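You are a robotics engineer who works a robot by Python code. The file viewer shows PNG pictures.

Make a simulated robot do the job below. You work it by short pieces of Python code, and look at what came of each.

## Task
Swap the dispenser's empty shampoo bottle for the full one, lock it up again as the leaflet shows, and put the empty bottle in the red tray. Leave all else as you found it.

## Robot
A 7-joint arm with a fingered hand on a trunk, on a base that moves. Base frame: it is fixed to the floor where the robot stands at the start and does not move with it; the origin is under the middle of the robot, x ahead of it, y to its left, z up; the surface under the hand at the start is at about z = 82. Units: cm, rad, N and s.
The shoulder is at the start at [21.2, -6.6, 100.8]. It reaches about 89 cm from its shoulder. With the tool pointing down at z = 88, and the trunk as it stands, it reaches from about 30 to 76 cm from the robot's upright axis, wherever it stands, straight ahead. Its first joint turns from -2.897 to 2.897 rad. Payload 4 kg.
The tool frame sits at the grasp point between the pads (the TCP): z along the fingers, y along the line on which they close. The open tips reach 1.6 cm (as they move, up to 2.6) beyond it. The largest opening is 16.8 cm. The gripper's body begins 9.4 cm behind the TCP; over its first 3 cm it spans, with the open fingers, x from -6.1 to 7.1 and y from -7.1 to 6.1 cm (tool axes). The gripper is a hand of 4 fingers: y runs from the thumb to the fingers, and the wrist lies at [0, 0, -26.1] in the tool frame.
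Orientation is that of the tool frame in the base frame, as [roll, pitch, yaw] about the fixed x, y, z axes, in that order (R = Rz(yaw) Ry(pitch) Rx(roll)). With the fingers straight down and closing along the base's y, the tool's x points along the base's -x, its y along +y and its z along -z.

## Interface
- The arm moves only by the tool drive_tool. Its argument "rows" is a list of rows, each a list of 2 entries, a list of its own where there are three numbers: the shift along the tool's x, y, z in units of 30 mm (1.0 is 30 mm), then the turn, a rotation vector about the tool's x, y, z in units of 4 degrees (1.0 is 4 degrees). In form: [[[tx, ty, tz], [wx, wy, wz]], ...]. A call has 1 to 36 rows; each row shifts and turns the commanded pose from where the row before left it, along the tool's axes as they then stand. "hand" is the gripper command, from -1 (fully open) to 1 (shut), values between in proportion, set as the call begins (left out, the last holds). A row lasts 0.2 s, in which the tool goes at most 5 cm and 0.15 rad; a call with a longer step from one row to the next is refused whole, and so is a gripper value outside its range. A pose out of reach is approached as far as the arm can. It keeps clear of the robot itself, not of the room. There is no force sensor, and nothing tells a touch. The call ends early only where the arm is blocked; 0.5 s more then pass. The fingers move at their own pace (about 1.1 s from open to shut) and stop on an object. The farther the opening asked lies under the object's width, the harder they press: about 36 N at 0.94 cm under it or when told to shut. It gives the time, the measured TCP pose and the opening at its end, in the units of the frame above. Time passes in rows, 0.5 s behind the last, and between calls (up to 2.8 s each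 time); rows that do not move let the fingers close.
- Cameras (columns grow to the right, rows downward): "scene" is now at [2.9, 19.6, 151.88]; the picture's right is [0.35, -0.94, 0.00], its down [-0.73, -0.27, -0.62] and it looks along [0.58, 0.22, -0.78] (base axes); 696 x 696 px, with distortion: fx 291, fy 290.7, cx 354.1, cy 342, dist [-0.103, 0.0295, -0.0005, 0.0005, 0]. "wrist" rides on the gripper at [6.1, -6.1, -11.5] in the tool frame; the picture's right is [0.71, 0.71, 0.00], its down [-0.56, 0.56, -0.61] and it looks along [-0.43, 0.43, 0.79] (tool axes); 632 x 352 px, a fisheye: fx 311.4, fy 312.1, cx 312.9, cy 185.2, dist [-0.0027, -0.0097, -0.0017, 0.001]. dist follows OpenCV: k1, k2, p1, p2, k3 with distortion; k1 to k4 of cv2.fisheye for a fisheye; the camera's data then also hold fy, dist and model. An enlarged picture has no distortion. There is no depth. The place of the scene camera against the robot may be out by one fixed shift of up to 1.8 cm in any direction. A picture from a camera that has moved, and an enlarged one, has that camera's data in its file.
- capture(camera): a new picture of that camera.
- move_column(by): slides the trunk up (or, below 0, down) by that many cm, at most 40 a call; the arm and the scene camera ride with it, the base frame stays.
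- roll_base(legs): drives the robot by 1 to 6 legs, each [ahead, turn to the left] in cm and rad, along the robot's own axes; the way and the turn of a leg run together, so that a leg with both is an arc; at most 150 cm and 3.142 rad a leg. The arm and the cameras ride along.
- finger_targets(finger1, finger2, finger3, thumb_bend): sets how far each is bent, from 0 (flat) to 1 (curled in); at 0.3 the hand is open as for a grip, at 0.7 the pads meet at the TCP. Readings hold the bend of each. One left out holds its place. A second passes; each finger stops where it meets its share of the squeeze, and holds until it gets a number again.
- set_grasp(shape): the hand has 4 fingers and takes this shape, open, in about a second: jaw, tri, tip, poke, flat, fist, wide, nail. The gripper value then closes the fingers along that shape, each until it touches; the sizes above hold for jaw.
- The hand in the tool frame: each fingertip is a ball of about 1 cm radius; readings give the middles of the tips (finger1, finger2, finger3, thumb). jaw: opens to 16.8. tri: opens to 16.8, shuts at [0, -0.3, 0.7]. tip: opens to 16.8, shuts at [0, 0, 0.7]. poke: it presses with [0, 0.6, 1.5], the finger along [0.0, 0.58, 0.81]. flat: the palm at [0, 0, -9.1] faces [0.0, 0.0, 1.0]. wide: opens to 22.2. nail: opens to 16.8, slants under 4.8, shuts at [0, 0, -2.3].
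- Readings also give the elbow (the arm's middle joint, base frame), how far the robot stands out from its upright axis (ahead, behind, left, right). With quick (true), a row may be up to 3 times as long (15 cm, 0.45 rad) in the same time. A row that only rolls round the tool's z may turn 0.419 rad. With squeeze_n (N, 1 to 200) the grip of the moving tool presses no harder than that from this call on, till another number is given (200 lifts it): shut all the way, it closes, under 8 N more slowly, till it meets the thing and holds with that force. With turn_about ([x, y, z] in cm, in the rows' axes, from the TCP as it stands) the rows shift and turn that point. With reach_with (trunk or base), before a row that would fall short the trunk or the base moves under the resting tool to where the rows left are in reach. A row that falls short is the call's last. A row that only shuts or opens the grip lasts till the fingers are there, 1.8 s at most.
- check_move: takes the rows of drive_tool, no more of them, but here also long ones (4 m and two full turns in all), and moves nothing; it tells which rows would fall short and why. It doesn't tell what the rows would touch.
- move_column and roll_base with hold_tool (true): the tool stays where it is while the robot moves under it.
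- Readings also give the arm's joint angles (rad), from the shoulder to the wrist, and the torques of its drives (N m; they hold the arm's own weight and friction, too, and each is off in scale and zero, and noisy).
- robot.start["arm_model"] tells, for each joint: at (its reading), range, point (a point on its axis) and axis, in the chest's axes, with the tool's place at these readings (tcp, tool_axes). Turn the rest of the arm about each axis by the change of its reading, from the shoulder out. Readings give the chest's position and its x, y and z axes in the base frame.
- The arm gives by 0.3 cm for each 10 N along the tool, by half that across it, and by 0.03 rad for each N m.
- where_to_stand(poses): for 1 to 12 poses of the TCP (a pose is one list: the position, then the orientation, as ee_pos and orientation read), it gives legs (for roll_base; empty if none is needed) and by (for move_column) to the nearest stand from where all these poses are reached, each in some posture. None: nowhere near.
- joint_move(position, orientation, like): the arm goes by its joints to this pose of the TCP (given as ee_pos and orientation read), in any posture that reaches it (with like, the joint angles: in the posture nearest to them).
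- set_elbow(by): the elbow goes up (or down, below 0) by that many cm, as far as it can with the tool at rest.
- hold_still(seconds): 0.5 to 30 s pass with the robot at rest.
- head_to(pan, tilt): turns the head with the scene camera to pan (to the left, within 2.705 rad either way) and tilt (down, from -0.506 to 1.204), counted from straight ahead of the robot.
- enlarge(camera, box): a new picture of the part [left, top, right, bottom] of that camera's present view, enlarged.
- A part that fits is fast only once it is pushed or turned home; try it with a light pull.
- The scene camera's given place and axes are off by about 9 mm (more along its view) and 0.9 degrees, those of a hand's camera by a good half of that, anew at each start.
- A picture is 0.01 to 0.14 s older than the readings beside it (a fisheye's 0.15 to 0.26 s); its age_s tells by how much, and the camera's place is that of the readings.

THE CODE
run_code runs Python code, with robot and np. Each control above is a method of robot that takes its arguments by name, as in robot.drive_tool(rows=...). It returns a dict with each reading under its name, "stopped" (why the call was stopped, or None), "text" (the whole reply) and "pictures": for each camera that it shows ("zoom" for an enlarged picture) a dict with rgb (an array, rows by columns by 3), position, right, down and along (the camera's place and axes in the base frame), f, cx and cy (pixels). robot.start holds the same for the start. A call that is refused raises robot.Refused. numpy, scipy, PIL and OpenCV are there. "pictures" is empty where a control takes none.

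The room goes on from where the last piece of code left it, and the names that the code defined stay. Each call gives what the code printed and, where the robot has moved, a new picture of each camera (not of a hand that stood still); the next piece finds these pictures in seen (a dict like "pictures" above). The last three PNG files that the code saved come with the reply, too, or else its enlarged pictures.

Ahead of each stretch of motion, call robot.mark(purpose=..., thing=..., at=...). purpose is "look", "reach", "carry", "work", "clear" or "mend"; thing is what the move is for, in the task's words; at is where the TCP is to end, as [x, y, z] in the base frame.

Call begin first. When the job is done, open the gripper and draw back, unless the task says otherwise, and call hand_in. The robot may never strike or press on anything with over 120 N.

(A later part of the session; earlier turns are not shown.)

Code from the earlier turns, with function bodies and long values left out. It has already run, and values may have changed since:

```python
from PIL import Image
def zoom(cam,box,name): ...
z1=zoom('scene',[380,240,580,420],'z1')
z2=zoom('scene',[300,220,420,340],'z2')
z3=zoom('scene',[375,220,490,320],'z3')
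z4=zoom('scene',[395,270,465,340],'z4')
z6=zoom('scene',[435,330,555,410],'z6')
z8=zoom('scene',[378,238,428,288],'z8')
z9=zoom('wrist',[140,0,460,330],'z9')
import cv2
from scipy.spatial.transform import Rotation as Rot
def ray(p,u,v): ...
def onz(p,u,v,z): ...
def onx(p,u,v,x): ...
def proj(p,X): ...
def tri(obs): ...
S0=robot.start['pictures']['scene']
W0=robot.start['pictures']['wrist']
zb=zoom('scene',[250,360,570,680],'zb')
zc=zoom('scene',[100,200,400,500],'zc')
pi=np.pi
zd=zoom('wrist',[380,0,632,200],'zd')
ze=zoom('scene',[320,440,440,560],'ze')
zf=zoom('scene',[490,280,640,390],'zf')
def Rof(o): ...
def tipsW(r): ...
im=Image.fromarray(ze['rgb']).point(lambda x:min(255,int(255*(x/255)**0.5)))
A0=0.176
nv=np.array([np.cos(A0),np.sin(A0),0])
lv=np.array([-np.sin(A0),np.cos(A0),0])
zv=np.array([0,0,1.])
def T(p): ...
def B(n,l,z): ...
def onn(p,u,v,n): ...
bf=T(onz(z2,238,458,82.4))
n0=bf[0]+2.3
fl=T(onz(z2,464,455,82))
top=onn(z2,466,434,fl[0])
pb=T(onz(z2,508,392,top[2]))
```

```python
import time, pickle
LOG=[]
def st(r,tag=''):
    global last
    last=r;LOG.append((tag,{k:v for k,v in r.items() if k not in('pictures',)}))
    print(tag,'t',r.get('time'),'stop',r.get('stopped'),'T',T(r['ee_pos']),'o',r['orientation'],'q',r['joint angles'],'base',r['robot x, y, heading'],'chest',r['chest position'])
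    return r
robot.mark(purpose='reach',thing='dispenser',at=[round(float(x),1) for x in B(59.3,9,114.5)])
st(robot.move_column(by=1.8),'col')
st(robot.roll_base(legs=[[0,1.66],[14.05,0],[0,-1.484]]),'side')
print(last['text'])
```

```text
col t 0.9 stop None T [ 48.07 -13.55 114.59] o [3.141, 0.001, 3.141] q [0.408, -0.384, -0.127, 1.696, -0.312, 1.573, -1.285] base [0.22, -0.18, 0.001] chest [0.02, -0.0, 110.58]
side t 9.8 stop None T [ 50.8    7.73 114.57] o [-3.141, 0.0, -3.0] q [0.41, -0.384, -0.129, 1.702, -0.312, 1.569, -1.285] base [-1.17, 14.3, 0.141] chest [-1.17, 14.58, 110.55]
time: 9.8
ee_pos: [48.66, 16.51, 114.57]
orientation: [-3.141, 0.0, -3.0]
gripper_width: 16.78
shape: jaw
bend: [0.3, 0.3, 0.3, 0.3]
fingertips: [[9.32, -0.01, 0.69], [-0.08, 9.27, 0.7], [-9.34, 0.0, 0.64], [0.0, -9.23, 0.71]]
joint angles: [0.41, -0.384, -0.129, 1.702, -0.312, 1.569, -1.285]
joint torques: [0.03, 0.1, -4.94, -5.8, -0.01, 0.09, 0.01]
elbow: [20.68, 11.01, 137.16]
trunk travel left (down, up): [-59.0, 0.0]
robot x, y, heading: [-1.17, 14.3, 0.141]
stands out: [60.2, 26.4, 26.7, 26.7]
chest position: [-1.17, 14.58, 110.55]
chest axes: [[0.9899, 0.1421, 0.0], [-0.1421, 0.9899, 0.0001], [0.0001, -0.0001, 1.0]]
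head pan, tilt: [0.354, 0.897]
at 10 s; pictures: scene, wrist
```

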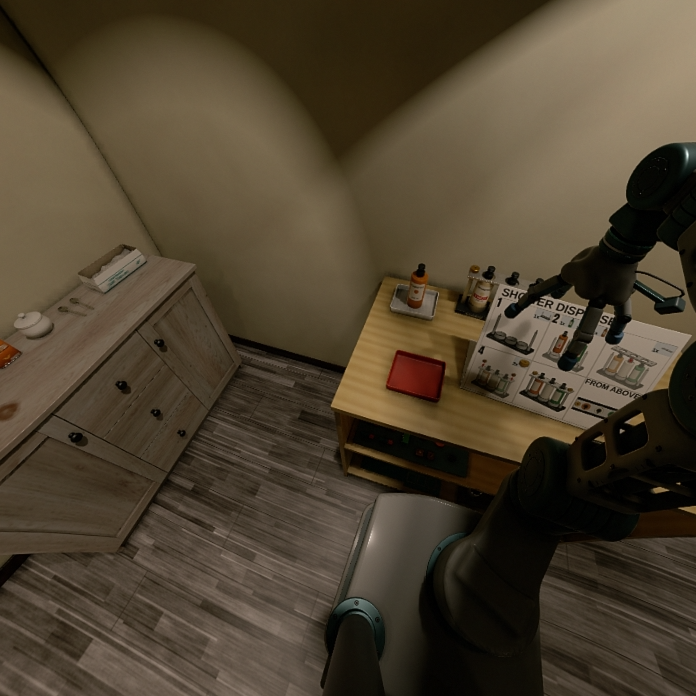

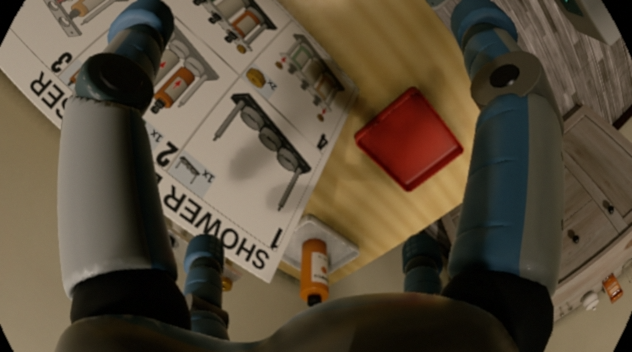

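```python
R1=last;S1=seen['scene'];W1=seen['wrist']
y1=zoom('scene',[380,245,520,385],'y1')
y2=zoom('scene',[320,340,480,500],'y2')
y3=zoom('wrist',[170,40,480,330],'y3')
```

```text
y1 (696, 696, 3) {'position': array([ -1.17,  34.26, 153.65]), 'right': array([ 0.48, -0.88, -0.  ]), 'down': array([-0.69, -0.37, -0.62]), 'along': array([ 0.55,  0.3 , -0.78]), 'f': 1377.1, 'cx': -122.9, 'cy': 481.9, 'age_s': 0.051}
y2 (696, 696, 3) {'position': array([ -1.17,  34.26, 153.65]), 'right': array([ 0.48, -0.88, -0.  ]), 'down': array([-0.69, -0.37, -0.62]), 'along': array([ 0.55,  0.3 , -0.78]), 'f': 1205.8, 'cx': 147.5, 'cy': 8.1, 'age_s': 0.051}
y3 (632, 632, 3) {'position': array([ 43.56,   9.63, 126.16]), 'right': array([-0.8,  0.6,  0. ]), 'down': array([0.47, 0.63, 0.61]), 'along': array([ 0.37,  0.49, -0.79]), 'f': 529.6, 'cx': 285.7, 'cy': 316.3, 'age_s': 0.23}
at 10 s; pictures: y1.png, y2.png, y3.png
```

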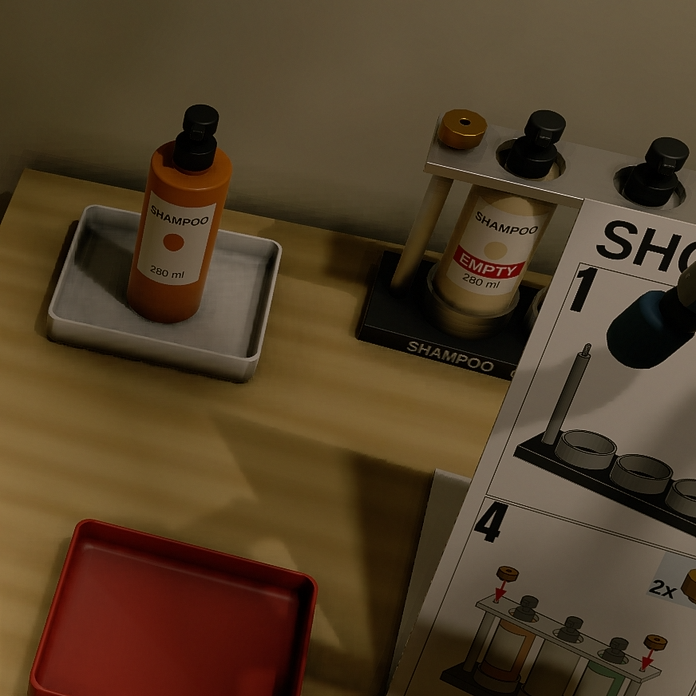

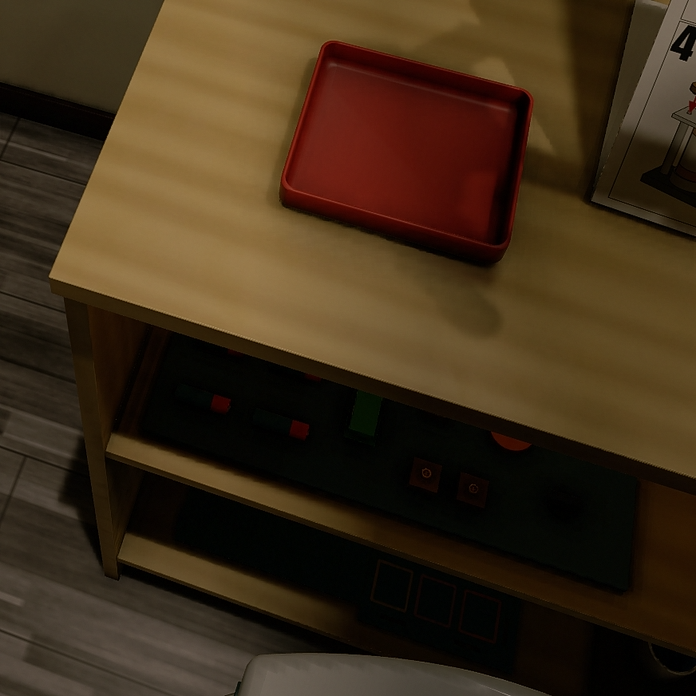

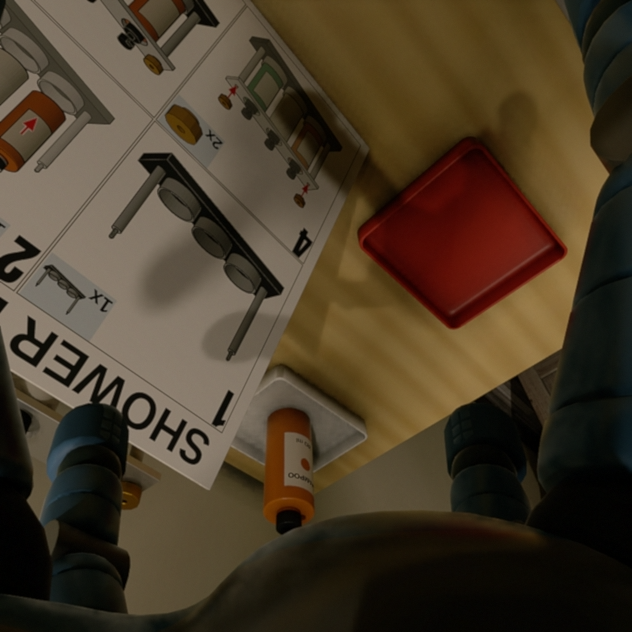

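```python
y4=zoom('wrist',[380,0,632,200],'y4')
y5=zoom('scene',[445,250,535,340],'y5')
y6=zoom('scene',[490,270,696,440],'y6')
```

```text
y4 (632, 632, 3) {'position': array([ 43.56,   9.63, 126.16]), 'right': array([-0.8,  0.6,  0. ]), 'down': array([0.47, 0.63, 0.61]), 'along': array([ 0.37,  0.49, -0.79]), 'f': 284.2, 'cx': 22.3, 'cy': 609.4, 'age_s': 0.23}
y5 (696, 696, 3) {'position': array([ -1.17,  34.26, 153.65]), 'right': array([ 0.48, -0.88, -0.  ]), 'down': array([-0.69, -0.37, -0.62]), 'along': array([ 0.55,  0.3 , -0.78]), 'f': 2072.7, 'cx': -653.8, 'cy': 698.1, 'age_s': 0.051}
y6 (696, 696, 3) {'position': array([ -1.17,  34.26, 153.65]), 'right': array([ 0.48, -0.88, -0.  ]), 'down': array([-0.69, -0.37, -0.62]), 'along': array([ 0.55,  0.3 , -0.78]), 'f': 858.0, 'cx': -409.6, 'cy': 304.9, 'age_s': 0.051}
at 10 s; pictures: y4.png, y5.png, y6.png
```

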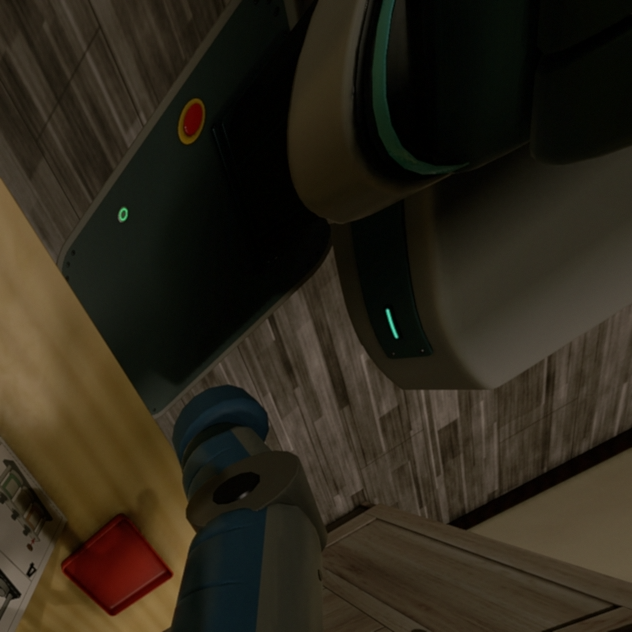

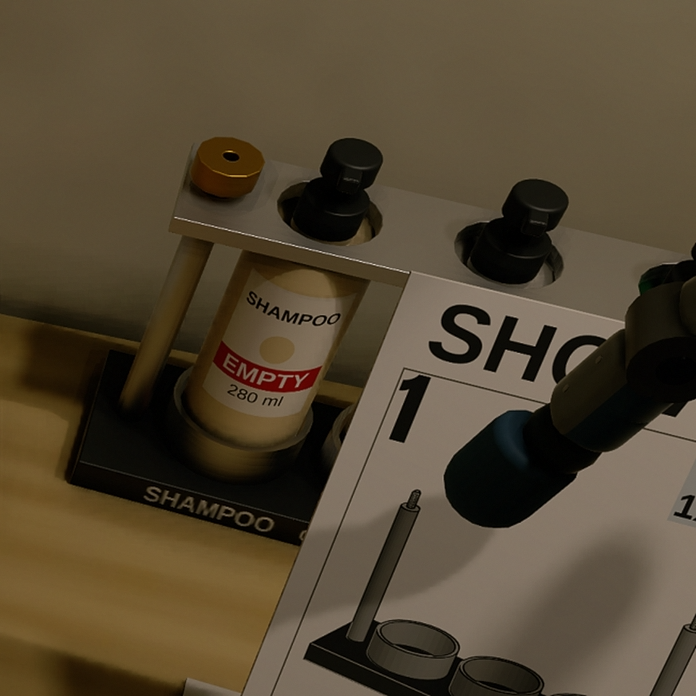

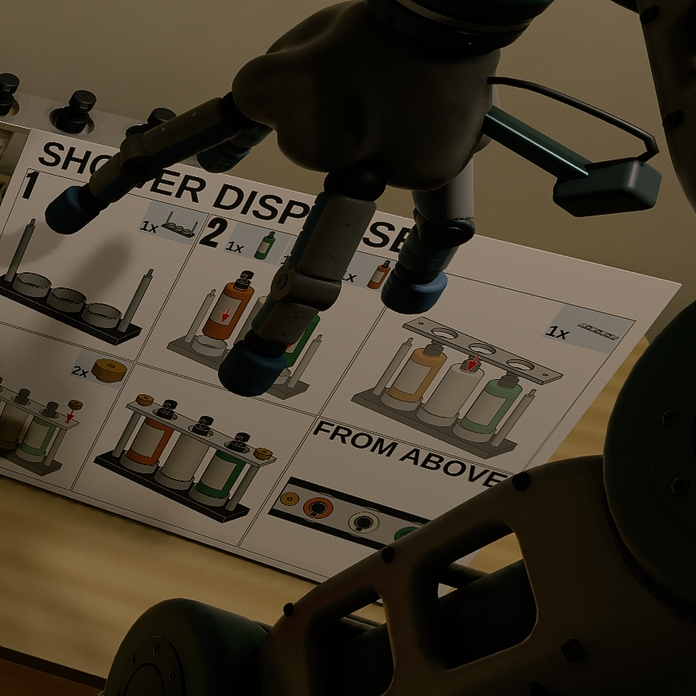

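```python
from scipy.optimize import least_squares
def camtype(p):
    # scene pictures are 696 px high
    return 's' if p['rgb'].shape[0]==696 else 'w'
CAL={'s':np.zeros(6),'w':np.zeros(6)}
def corr(p,cal=None):
    c=(CAL if cal is None else cal)[camtype(p)]
    Rm=np.stack([p['right'],p['down'],p['along']],1)
    U,_,Vt=np.linalg.svd(Rm);Rm=U@Vt
    q={k:v for k,v in p.items()}
    q['position']=np.array(p['position'])+Rm@c[:3]
    R2=Rm@Rot.from_rotvec(c[3:]).as_matrix()
    q['right'],q['down'],q['along']=R2.T
    return q
OBS={
'leafTL':[(z8,352,346),(y5,411,271),(y3,210,489)],
'leafTR':[(zf,406,176),(y6,683,283)],
'leafBL':[(z1,14,481),(z9,571,343),(y2,591,201),(y3,370,150)],
'leafBR':[(z6,579,524),(z9,243,54)],
'x1':[(z4,508,638),(y3,157,118),(y6,133,362)],
'p1TL':[(z4,98,65),(y5,401,368)],
'x2':[(z6,360,206),(z9,330,301),(y6,319,415)],
'nutL':[(z8,192,190),(y5,231,157)],
'plateFL':[(z8,101,313),(y5,173,218),(y3,160,476)],
'baseFL':[(z2,464,455),(y5,67,481)],
'tblFL':[(zb,36,86),(y2,50,277)],
'tblBL':[(z2,79,295),(y1,25,168)],
'foot':[(zb,133,231),(y2,117,579)],
'dot':[(z2,224,359),(y1,173,242),(y3,304,464)],
'studLpic':[(z4,142,222),(y5,416,489),(y3,228,360)],
'studRpic':[(z4,503,341),(y3,111,238),(y6,151,269)],
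'pump1':[(z8,397,164),(y5,354,154)],
'pump2':[(z3,325,256),(y5,540,195)],
}
KNOWN=[]
tw=tipsW(robot.start)
for X,(u,v) in zip(tw,[(349,463),(100,247),(303,168),(571,352)]): KNOWN.append((zf,u,v,X,0.25))
for X,(u,v) in zip(tipsW(R1)[[1,2]],[(484,440),(90,440)]): KNOWN.append((y3,u,v,X,0.3))
EDGE=[(zd,0,275),(zd,170,448),(y4,0,178),(y4,150,410),(zb,585,181),(y2,696,480)]
def perp(p,u,v,X):
    o,d=ray(p,u,v);e=np.cross(X-o,d);a=np.cross(d,p['right']);a/=np.linalg.norm(a);b=np.cross(d,a)
    return np.array([e@a,e@b]),np.linalg.norm(X-o)
def bundle(extra=None):
    names=list(OBS)
    x0=np.concatenate([CAL['s'],CAL['w']]+[tri([(corr(p),u,v) for p,u,v in OBS[n]])[0] for n in names])
    def f(x):
        cal={'s':x[:6],'w':x[6:12]};P={n:x[12+3*i:15+3*i] for i,n in enumerate(names)}
        cache={}
        def C(p):
            if id(p) not in cache: cache[id(p)]=corr(p,cal)
            return cache[id(p)]
        r=[x[:3]/1.0,x[3:6]/0.01,x[6:9]/0.4,x[9:12]/0.006]
        for n in names:
            for p,u,v in OBS[n]:
                e,d=perp(C(p),u,v,P[n]);r.append(e/np.hypot(0.04,d*np.hypot(1.5/p['f'],0.001)))
        for p,u,v,X,s in KNOWN:
            e,d=perp(C(p),u,v,X);r.append(e/s)
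        r.append([(P['tblFL'][2]-P['tblBL'][2])/0.05,(P['tblFL'][2]-P['baseFL'][2])/0.05,P['foot'][2]/0.2,(P['tblFL'][2]-82)/0.6])
        dl=P['tblBL']-P['tblFL'];dl/=np.linalg.norm(dl)
        r.append([(onz(C(p),u,v,P['tblFL'][2])-P['tblFL'])@dl/0.2 for p,u,v in EDGE])
        if extra: r.append(extra(P,C))
        return np.concatenate(r)
    s=least_squares(f,x0,loss='soft_l1')
    CAL['s'],CAL['w']=s.x[:6],s.x[6:12]
    cov=np.linalg.inv(s.jac.T@s.jac);sd=np.sqrt(np.diag(cov))
    print('cost',s.cost,len(s.fun),'s',s.x[:3],np.degrees(s.x[3:6]),'w',s.x[6:9],np.degrees(s.x[9:12]))
    P={n:s.x[12+3*i:15+3*i] for i,n in enumerate(names)}
    for i,n in enumerate(names): print(n,T(P[n]),sd[12+3*i:15+3*i],[round(float(np.linalg.norm(perp(corr(p),u,v,P[n])[0])),2) for p,u,v in OBS[n]])
    return P
P=bundle()
d=P['tblBL']-P['tblFL'];print(np.arctan2(d[1],d[0]))
for zz in (20,23,26):
  print(zz,'base front',onz(corr(zd),90,355,zz),onz(corr(zd),63,300,zz),onz(corr(zd),135,408,zz),'right side',onz(corr(zd),150,122,zz),'left side',onz(corr(zd),260,330,zz),onz(corr(ze),172,670,zz))
for zz in (5,10,15): print('shelf',T(onz(corr(y2),118,559,zz)),T(onz(corr(y2),345,640,zz)))
```

```text
cost 15.741464415120529 124 s [0.3  0.53 0.49] [ 0.04 -0.33  0.26] w [0.03 0.27 0.94] [ 0.1  -0.13 -0.28]
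leafTL [ 67.47  17.37 107.56] [0.33 0.18 0.29] [0.03, 0.03, 0.08]
leafTR [ 62.82 -23.96 108.09] [1.71 0.91 1.16] [0.12, 0.32]
leafBL [52.17 18.64 81.72] [0.35 0.19 0.45] [0.11, 0.21, 0.05, 0.11]
leafBR [ 48.61 -22.96  82.16] [0.39 0.27 0.58] [0.13, 0.28]
x1 [57.87  3.74 93.7 ] [0.39 0.18 0.47] [0.06, 0.22, 0.24]
p1TL [ 65.94  16.61 104.74] [0.69 0.18 0.55] [0.0, 0.01]
x2 [56.48 -9.42 94.15] [0.32 0.18 0.34] [0.13, 0.1, 0.07]
nutL [86.47 21.23 97.77] [1.   0.27 0.71] [0.02, 0.03]
plateFL [84.45 22.91 95.57] [0.56 0.28 0.48] [0.07, 0.06, 0.2]
baseFL [82.29 23.37 81.35] [0.59 0.28 0.42] [0.1, 0.08]
tblFL [35.88 51.1  81.35] [0.33 0.25 0.42] [0.33, 0.05]
tblBL [93.57 50.96 81.35] [0.69 0.37 0.42] [0.05, 0.08]
foot [37.66 49.54  0.  ] [0.72 0.41 0.2 ] [0.18, 0.06]
dot [79.65 37.49 88.97] [0.51 0.33 0.49] [0.01, 0.05, 0.1]
studLpic [ 63.75  14.9  101.55] [0.33 0.17 0.31] [0.01, 0.01, 0.03]
studRpic [ 62.32   5.29 100.13] [0.4  0.17 0.41] [0.06, 0.09, 0.03]
pump1 [86.42 16.64 99.  ] [1.01 0.25 0.7 ] [0.02, 0.03]
pump2 [85.57  9.43 99.17] [1.13 0.24 0.77] [0.02, 0.02]
0.17363053889423358
20 base front [26.45 -2.89 20.  ] [ 25.04 -16.    20.  ] [24.07 16.13 20.  ] right side [ -2.69 -22.46  20.  ] left side [-7.93 24.5  20.  ] [ 3.13 22.69 20.  ]
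23 base front [26.97 -3.11 23.  ] [ 25.6  -15.84  23.  ] [24.65 15.36 23.  ] right side [ -1.34 -22.12  23.  ] left side [-6.42 23.49 23.  ] [ 3.12 22.61 23.  ]
26 base front [27.48 -3.33 26.  ] [ 26.15 -15.68  26.  ] [25.24 14.59 26.  ] right side [  0.02 -21.77  26.  ] left side [-4.91 22.47 26.  ] [ 3.12 22.54 26.  ]
shelf [38.6  49.59  5.  ] [38.54 22.98  5.  ]
shelf [37.45 49.05 10.  ] [37.4  23.34 10.  ]
shelf [36.31 48.51 15.  ] [36.26 23.7  15.  ]
at 10 s; pictures: none, as the robot has not moved
```

```python
print(T([-1.17,14.5,0]))
for n1 in (80,82,83,84,84.5,85,86,87):
    r=robot.where_to_stand(poses=[list(B(n1,12,90))+[pi,0,pi+A0],list(B(n1-6,-2,90))+[pi,0,pi+A0]]);print(n1,r['text'].replace('\n',' '))
```

```text
[ 1.39 14.48  0.  ]
80 legs: [[7.5, 0.0]] by: 0.0
82 legs: [[7.5, 0.0]] by: 0.0
83 legs: [[7.5, 0.0]] by: 0.0
84 legs: [[7.5, 0.0]] by: 0.0
84.5 legs: [[7.5, 0.0]] by: 0.0
85 legs: [[7.5, 0.0]] by: 0.0
86 legs: [[7.5, 0.0]] by: 0.0
87 legs: None by: None
at 10 s; pictures: scene, wrist
```

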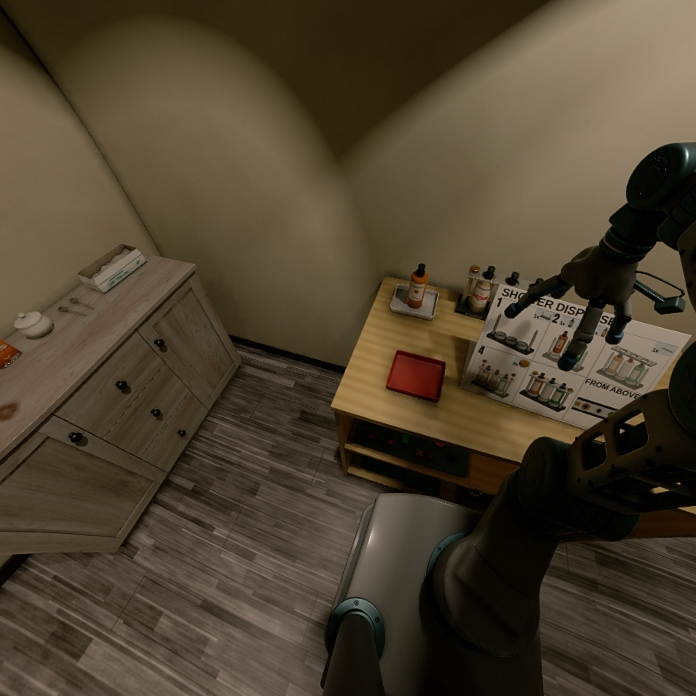

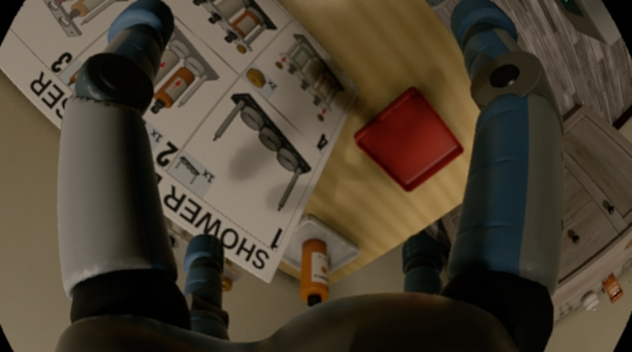

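```python
robot.mark(purpose='reach',thing='dispenser',at=[round(float(x),1) for x in B(59.2,9.4,114.5)])
st(robot.roll_base(legs=[[8.1,0.033]]),'fwd')
R2=last
print(T(last['chest position']),last['chest axes'],last['stands out'])
```

```text
fwd t 10.9 stop None T [ 59.1    9.28 114.59] o [3.141, -0.001, -2.965] q [0.41, -0.382, -0.129, 1.7, -0.312, 1.571, -1.285] base [6.96, 15.8, 0.174] chest [6.63, 15.75, 110.51]
[  9.29  14.35 110.51] [[0.9844, 0.1762, 0.0011], [-0.1762, 0.9844, 0.0001], [-0.001, -0.0002, 1.0]] [60.1, 26.4, 26.7, 26.7]
at 11 s; pictures: scene, wrist
```

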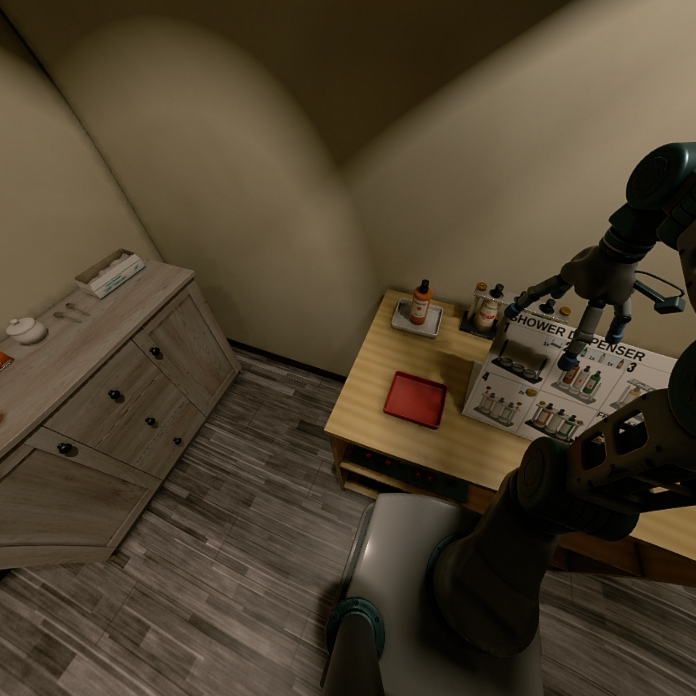

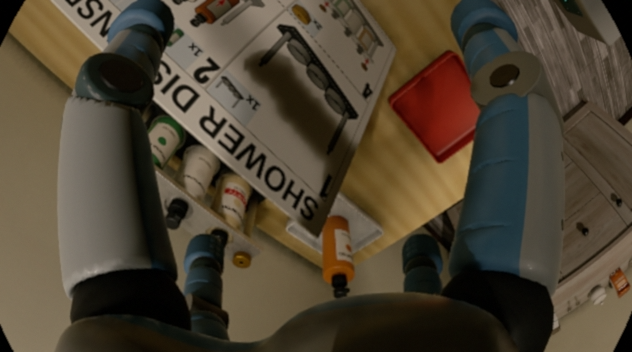

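```python
S2=seen['scene'];W2=seen['wrist']
x1=zoom('scene',[450,268,530,348],'x1')
x2=zoom('wrist',[135,110,305,280],'x2')
x3=zoom('scene',[510,270,590,350],'x3')
```

```text
x1 (696, 696, 3) {'position': array([  5.98,  35.49, 153.65]), 'right': array([ 0.51, -0.86,  0.  ]), 'down': array([-0.67, -0.4 , -0.62]), 'along': array([ 0.54,  0.32, -0.78]), 'f': 2344.9, 'cx': -781.0, 'cy': 633.5, 'age_s': 0.031}
x2 (632, 632, 3) {'position': array([ 51.49,  12.39, 126.35]), 'right': array([-0.82,  0.57, -0.  ]), 'down': array([0.45, 0.65, 0.62]), 'along': array([ 0.35,  0.5 , -0.79]), 'f': 981.0, 'cx': 656.8, 'cy': 277.7, 'age_s': 0.21}
x3 (696, 696, 3) {'position': array([  5.98,  35.49, 153.65]), 'right': array([ 0.51, -0.86,  0.  ]), 'down': array([-0.67, -0.4 , -0.62]), 'along': array([ 0.54,  0.32, -0.78]), 'f': 2217.8, 'cx': -1222.6, 'cy': 607.7, 'age_s': 0.031}
at 11 s; pictures: x1.png, x2.png, x3.png
```

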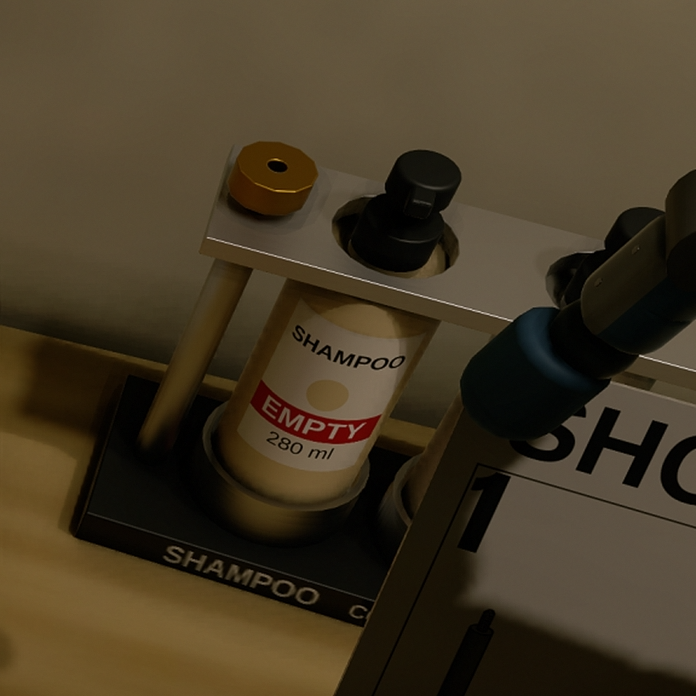

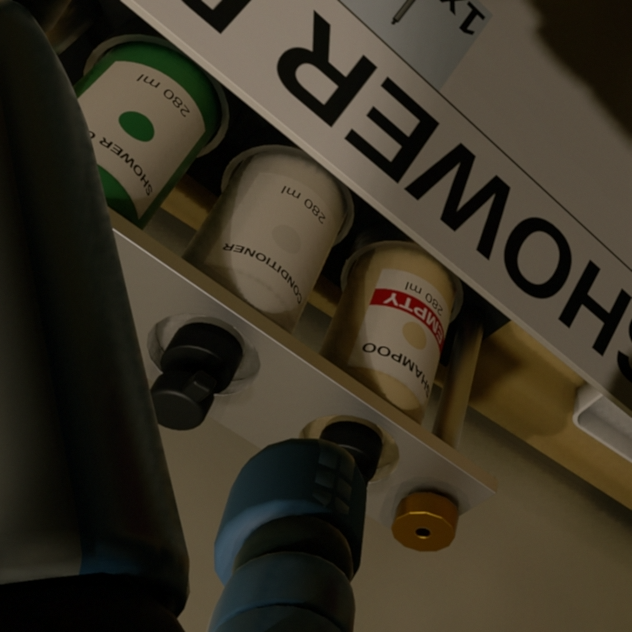

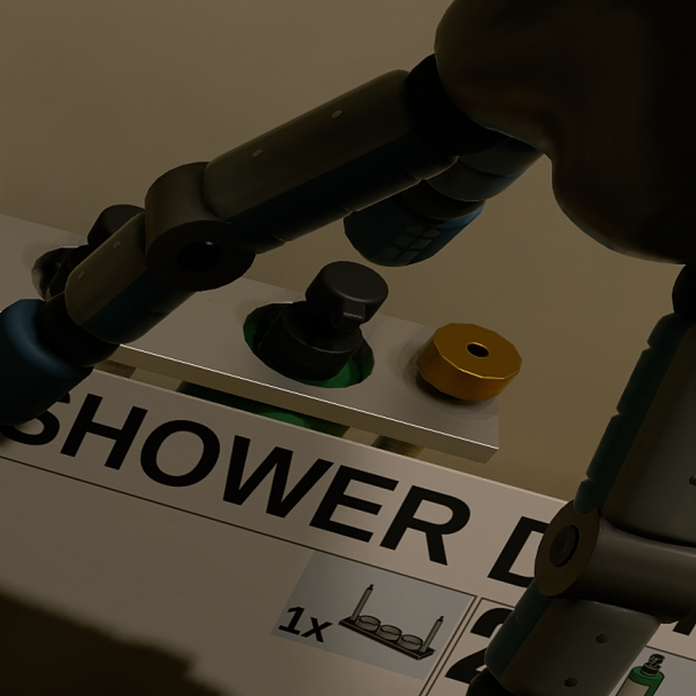

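```python
x4=zoom('wrist',[270,180,400,310],'x4')
x5=zoom('scene',[380,270,460,350],'x5')
x6=zoom('scene',[315,335,485,505],'x6')
```

```text
x4 (632, 632, 3) {'position': array([ 51.49,  12.39, 126.35]), 'right': array([-0.82,  0.57, -0.  ]), 'down': array([0.45, 0.65, 0.62]), 'along': array([ 0.35,  0.5 , -0.79]), 'f': 1396.5, 'cx': 205.4, 'cy': 23.5, 'age_s': 0.21}
x5 (696, 696, 3) {'position': array([  5.98,  35.49, 153.65]), 'right': array([ 0.51, -0.86,  0.  ]), 'down': array([-0.67, -0.4 , -0.62]), 'along': array([ 0.54,  0.32, -0.78]), 'f': 2471.2, 'cx': -220.4, 'cy': 625.2, 'age_s': 0.031}
x6 (696, 696, 3) {'position': array([  5.98,  35.49, 153.65]), 'right': array([ 0.51, -0.86,  0.  ]), 'down': array([-0.67, -0.4 , -0.62]), 'along': array([ 0.54,  0.32, -0.78]), 'f': 1132.4, 'cx': 159.0, 'cy': 27.6, 'age_s': 0.031}
at 11 s; pictures: x4.png, x5.png, x6.png
```

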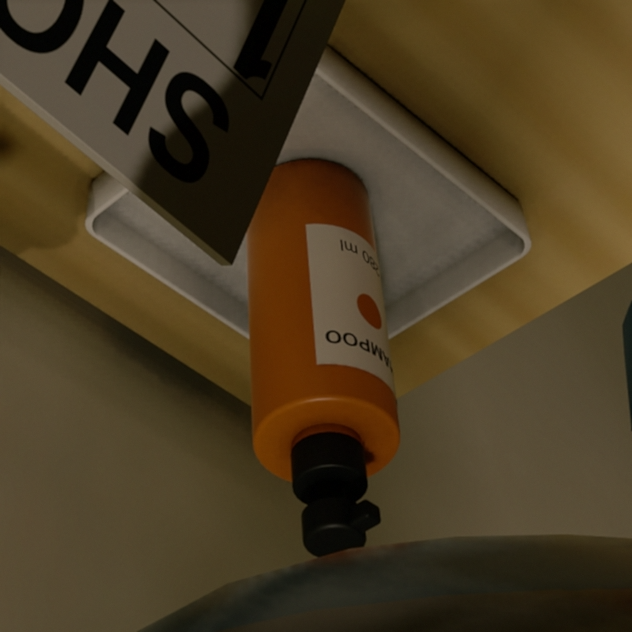

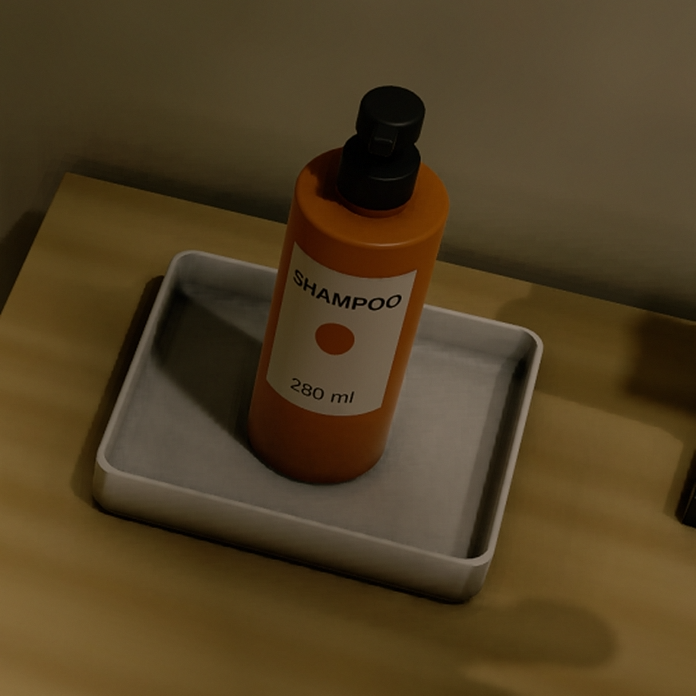

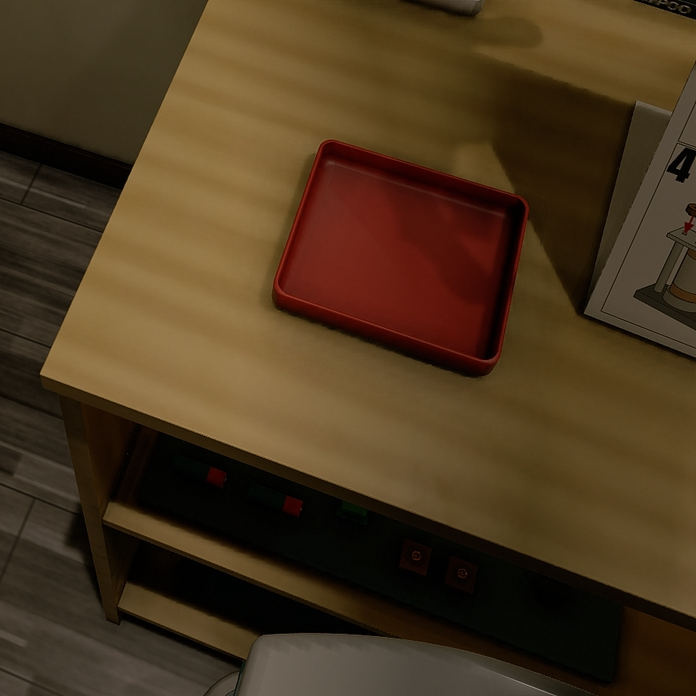

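```python
def add(n,*o): OBS.setdefault(n,[]).extend(o)
add('nutL',(x1,277,165),(x2,423,533))
add('plateFL',(x1,207,237),(x2,496,492))
add('baseFL',(x1,77,536))
add('pump1',(x1,427,169))
add('pump2',(x2,177,410))
add('nutR',(z3,551,312),(x3,478,350))
add('pump3',(z3,466,276),(x3,352,281))
add('leafTL',(x4,233,262))
add('p1TL',(x1,477,464),(x4,263,98))
add('dot',(x4,369,311),(x5,335,339))
add('tblBL',(x5,66,172))
add('tblFL',(x6,41,375))
add('foot',(x6,118,625))
add('leafBL',(x6,585,312))
add('edot',(y5,277,349),(x1,328,394),(x2,415,336))
add('fpump',(z2,226,204),(y1,202,116),(x5,393,105))
EDGE.append((x6,696,622))
P=bundle()
def showpts(p,pts,name,scale=1,gamma=0.6,crop=None):
    im=(255*(p['rgb']/255.)**gamma).astype(np.uint8).copy()
    q=corr(p)
    if crop is None: crop=(0,0,im.shape[1],im.shape[0])
    im=cv2.resize(im[crop[1]:crop[3],crop[0]:crop[2]],None,fx=scale,fy=scale,interpolation=cv2.INTER_CUBIC)
    if len(pts):
      for u,v in proj(q,np.array(pts)):
        uu,vv=(u-crop[0]+.5)*scale-.5,(v-crop[1]+.5)*scale-.5
        if abs(uu)<5000 and abs(vv)<5000: cv2.circle(im,(int(round(uu)),int(round(vv))),1,(0,255,0),-1)
    Image.fromarray(im).save(name+'.png')
zp=P['plateFL'][2]
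print('plateFR',T(onz(corr(x3),499,449,zp)),'BR',T(onz(corr(x3),503,345,zp)),'BL',T(onz(corr(x1),233,146,zp)),'back',T(onz(corr(x1),590,236,zp)),T(onz(corr(x3),240,280,zp)))
print('hole1',T(onz(corr(x1),332,222,zp)),T(onz(corr(x1),459,250,zp)),'hole3',T(onz(corr(x3),244,326,zp)),T(onz(corr(x3),374,364,zp)))
print('plate bottom',onn(corr(x1),201,253,T(P['plateFL'])[0]))
print('wall',T(onz(corr(x6),0,150,0)),T(onz(corr(x6),120,187,0)))
```

```text
cost 40.61724456839731 177 s [0.14 0.89 0.08] [ 0.23 -0.41  0.07] w [-0.    0.28  0.96] [ 0.17  0.13 -0.2 ]
leafTL [ 66.57  17.66 108.21] [0.27 0.17 0.25] [0.02, 0.05, 0.7, 0.05]
leafTR [ 62.5  -23.66 108.47] [1.7  0.9  1.13] [0.13, 0.34]
leafBL [52.03 18.76 81.83] [0.33 0.17 0.41] [0.1, 0.24, 0.05, 0.1, 0.08]
leafBR [ 48.48 -22.8   82.38] [0.37 0.25 0.53] [0.13, 0.27]
x1 [57.8   3.88 93.75] [0.37 0.17 0.42] [0.06, 0.3, 0.16]
p1TL [ 64.97  16.93 105.54] [0.26 0.16 0.25] [0.05, 0.06, 0.05, 0.02]
x2 [56.38 -9.33 94.25] [0.31 0.17 0.33] [0.1, 0.05, 0.09]
nutL [85.57 21.59 98.55] [0.4  0.21 0.36] [0.06, 0.03, 0.05, 0.06]
plateFL [83.03 23.23 96.75] [0.4  0.21 0.36] [0.02, 0.04, 1.03, 0.02, 0.09]
baseFL [82.18 23.57 81.5 ] [0.5  0.22 0.39] [0.04, 0.14, 0.12]
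tblFL [35.5  51.23 81.5 ] [0.27 0.2  0.39] [0.3, 0.07, 0.04]
tblBL [93.46 51.36 81.51] [0.55 0.29 0.39] [0.04, 0.1, 0.05]
foot [37.56 49.64  0.01] [0.55 0.32 0.2 ] [0.22, 0.04, 0.11]
dot [78.24 37.61 90.14] [0.38 0.22 0.38] [0.1, 0.08, 0.97, 0.08, 0.04]
studLpic [ 63.73  15.05 101.56] [0.33 0.17 0.31] [0.08, 0.06, 0.13]
studRpic [ 62.23   5.43 100.22] [0.39 0.17 0.39] [0.1, 0.19, 0.05]
pump1 [85.66 16.98 99.64] [0.8  0.2  0.57] [0.03, 0.03, 0.04]
pump2 [84.67  9.86 99.96] [0.53 0.21 0.43] [0.07, 0.03, 0.01]
nutR [83.88 -1.97 98.42] [0.98 0.27 0.7 ] [0.03, 0.02]
pump3 [84.49  2.6  99.64] [0.96 0.24 0.68] [0.02, 0.01]
edot [82.62 17.21 91.42] [0.42 0.2  0.41] [0.02, 0.05, 0.02]
fpump [81.52 37.72 98.19] [0.83 0.28 0.65] [0.02, 0.03, 0.01]
plateFR [80.99 -3.24 96.75] BR [86.64 -3.89 96.75] BL [88.5  22.84 96.75] back [87.77 10.5  96.75] [87.06  4.78 96.75]
hole1 [85.4  19.12 96.75] [85.4  14.82 96.75] hole3 [84.5   4.72 96.75] [84.01  0.48 96.75]
plate bottom [83.03 23.19 96.01]
wall [94.35 92.75  0.  ] [94.7  72.23 -0.  ]
at 11 s; pictures: none, as the robot has not moved
```

```python
robot.mark(purpose='reach',thing='left nut of the dispenser',at=[round(float(x),1) for x in B(83.7,21.6,103)])
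r=st(robot.finger_targets(finger1=0.445,finger2=0.507,finger3=0.353,thumb_bend=0.68),'preshape')
print(r['bend'],r['fingertips'],r['gripper_width'])
x7=zoom('scene',[500,230,650,380],'x7')
```

```text
preshape t 12.2 stop None T [ 59.13   9.16 114.53] o [3.141, -0.001, -2.965] q [0.41, -0.382, -0.129, 1.7, -0.312, 1.571, -1.285] base [6.96, 15.8, 0.174] chest [6.78, 15.72, 110.6]
[0.39, 0.43, 0.35, 0.68] [[7.44, 0.06, 0.81], [-0.07, 6.53, 0.99], [-8.32, -0.04, 0.7], [0.0, -1.46, 0.71]] 6.1
x7 (696, 696, 3) {'position': array([  6.14,  35.53, 153.65]), 'right': array([ 0.51, -0.86,  0.  ]), 'down': array([-0.67, -0.4 , -0.62]), 'along': array([ 0.54,  0.32, -0.78]), 'f': 1168.2, 'cx': -601.4, 'cy': 509.8, 'age_s': 0.032}
at 12 s; pictures: scene, wrist, x7.png
```

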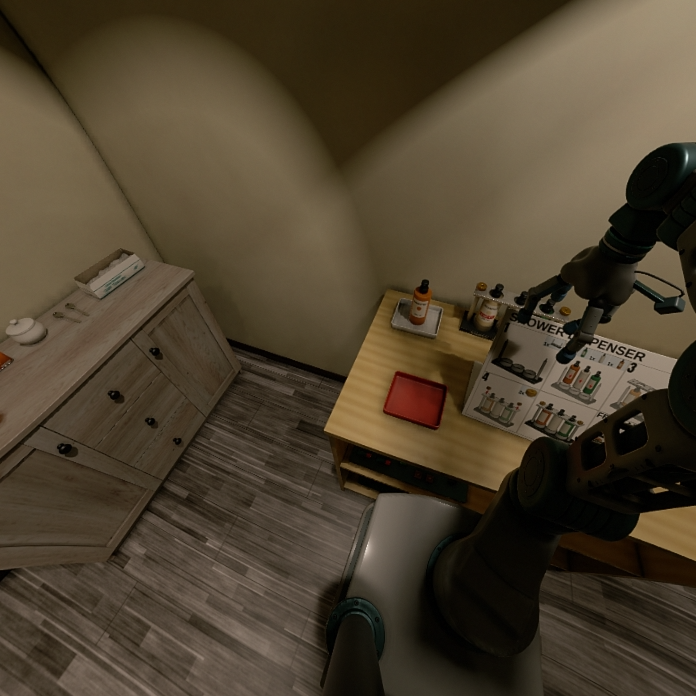

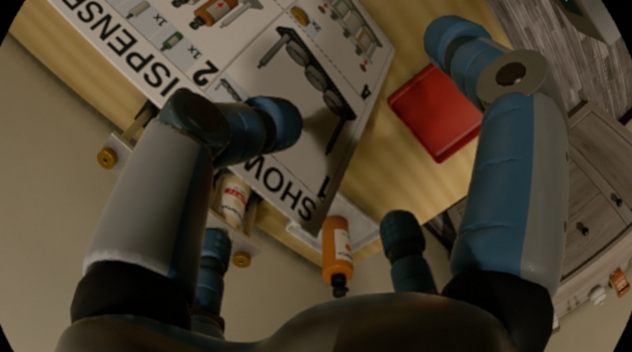

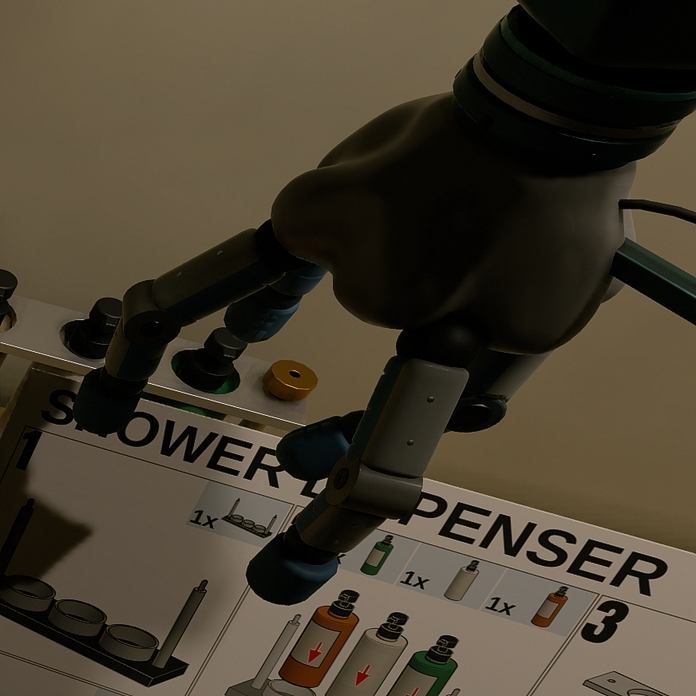

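```python
print(r['text'])
c=robot.capture(camera='wrist');print(c['text']);print(c.keys())
x8=zoom('wrist',[70,110,170,210],'x8')
x9=zoom('wrist',[190,170,290,280],'x9')
```

```text
time: 12.2
ee_pos: [56.61, 19.37, 114.53]
orientation: [3.141, -0.001, -2.965]
gripper_width: 6.1
shape: fingers
bend: [0.39, 0.43, 0.35, 0.68]
fingertips: [[7.44, 0.06, 0.81], [-0.07, 6.53, 0.99], [-8.32, -0.04, 0.7], [0.0, -1.46, 0.71]]
joint angles: [0.41, -0.382, -0.129, 1.7, -0.312, 1.571, -1.285]
joint torques: [0.4, 0.17, -4.74, -5.72, -0.03, 0.03, 0.0]
elbow: [29.27, 12.96, 137.18]
trunk travel left (down, up): [-59.0, 0.0]
robot x, y, heading: [6.96, 15.8, 0.174]
stands out: [59.3, 26.4, 26.7, 26.7]
chest position: [6.78, 15.72, 110.6]
chest axes: [[0.9844, 0.176, 0.0], [-0.176, 0.9844, 0.0], [0.0, 0.0, 1.0]]
head pan, tilt: [0.354, 0.897]
taken
dict_keys(['stopped', 'text', 'taken', 'pictures'])
x8 (632, 632, 3) {'position': array([ 51.74,  12.47, 126.  ]), 'right': array([-0.82,  0.57,  0.  ]), 'down': array([0.45, 0.65, 0.61]), 'along': array([ 0.35,  0.5 , -0.79]), 'f': 1188.8, 'cx': 1221.4, 'cy': 443.8, 'age_s': 0.21}
x9 (632, 632, 3) {'position': array([ 51.74,  12.47, 126.  ]), 'right': array([-0.82,  0.57,  0.  ]), 'down': array([0.45, 0.65, 0.61]), 'along': array([ 0.35,  0.5 , -0.79]), 'f': 1648.7, 'cx': 732.4, 'cy': 84.6, 'age_s': 0.21}
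at 12 s; pictures: x8.png, x9.png
```

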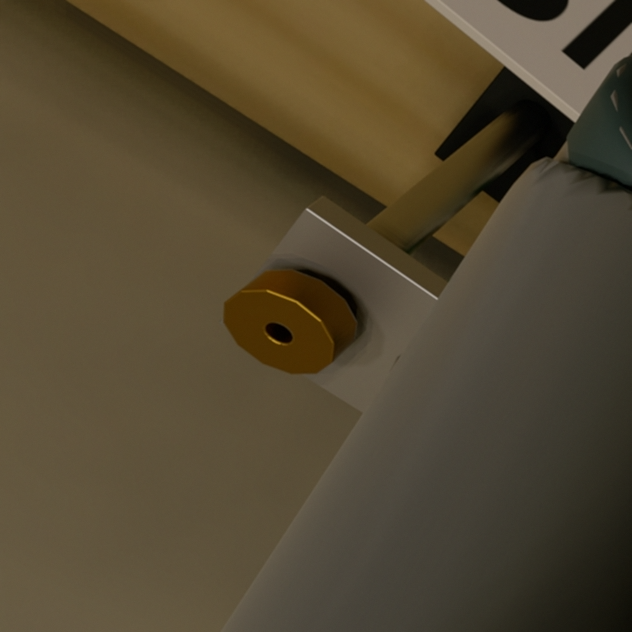

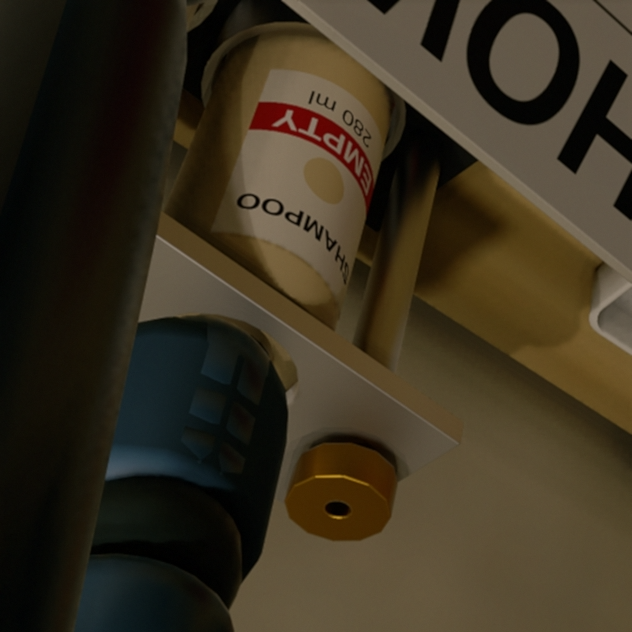

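```python
R3=last
np.set_printoptions(precision=3,suppress=True)
def camM(p): return np.stack([p['right'],p['down'],p['along']],1)
for rr,p in ((robot.start,W0),(R1,W1),(R1,y3),(R2,W2),(R2,x2),(R3,x8),(R3,seen['wrist'])):
    Rt=Rof(rr['orientation']);print(Rt.T@(p['position']-np.array(rr['ee_pos'])),(Rt.T@camM(p)).T.ravel())
for rr,p in ((robot.start,S0),(R1,S1),(R2,S2),(R3,x7)):
    Rt=np.array(rr['chest axes']).T;print(Rt.T@(p['position']-np.array(rr['chest position'])),(Rt.T@camM(p)).T.ravel())
AM=robot.start['arm_model']
def fk(q,chest=None,axes=None):
    pts=[np.array(p,float) for p in AM['point']];ax=[np.array(a,float)/np.linalg.norm(a) for a in AM['axis']]
    Rm=np.eye(3);t=np.zeros(3);out=[]
    for i in range(7):
        out.append(Rm@pts[i]+t)
        Ri=Rot.from_rotvec(ax[i]*(q[i]-AM['at'][i])).as_matrix()
        t=Rm@(pts[i]-Ri@pts[i])+t;Rm=Rm@Ri
    tcp=Rm@np.array(AM['tcp'])+t;Rt=Rm@np.array(AM['tool_axes']).T
    if chest is not None:
        Rc=np.array(axes).T;return Rc@tcp+chest,Rc@Rt,[Rc@o+chest for o in out]
    return tcp,Rt,out
for rr in (robot.start,R1,R2,R3): print(fk(rr['joint angles'],np.array(rr['chest position']),rr['chest axes'])[0],rr['ee_pos'])
```

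```text
[  6.065  -6.027 -11.6  ] [ 0.707  0.707 -0.    -0.558  0.558 -0.615 -0.434  0.435  0.789]
[  6.02   -6.098 -11.586] [ 0.708  0.706 -0.001 -0.557  0.558 -0.615 -0.434  0.436  0.788]
[  6.02   -6.098 -11.586] [ 0.708  0.706 -0.001 -0.557  0.558 -0.615 -0.434  0.436  0.788]
[  6.248  -6.082 -11.757] [ 0.708  0.706  0.003 -0.555  0.56  -0.615 -0.436  0.434  0.788]
[  6.248  -6.082 -11.757] [ 0.708  0.706  0.003 -0.555  0.56  -0.615 -0.436  0.434  0.788]
[  6.018  -5.93  -11.468] [ 0.707  0.707 -0.    -0.558  0.558 -0.614 -0.434  0.434  0.789]
[  6.018  -5.93  -11.468] [ 0.707  0.707 -0.    -0.558  0.558 -0.614 -0.434  0.434  0.789]
[ 2.89 19.47 43.1 ] [ 0.347 -0.938  0.    -0.733 -0.271 -0.624  0.585  0.216 -0.782]
[ 2.797 19.486 43.098] [ 0.347 -0.938  0.    -0.733 -0.271 -0.624  0.585  0.216 -0.782]
[ 2.886 19.551 43.137] [ 0.347 -0.938 -0.    -0.733 -0.271 -0.624  0.585  0.216 -0.782]
[ 2.857 19.614 43.05 ] [ 0.347 -0.938  0.    -0.733 -0.271 -0.624  0.585  0.216 -0.782]
[ 49.781  -4.89  112.764] [49.76, -5.06, 112.75]
[ 48.781  16.652 114.478] [48.66, 16.51, 114.57]
[ 56.486  19.474 114.549] [56.56, 19.48, 114.59]
[ 56.639  19.434 114.585] [56.61, 19.37, 114.53]
at 12 s; pictures: none, as the robot has not moved
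```

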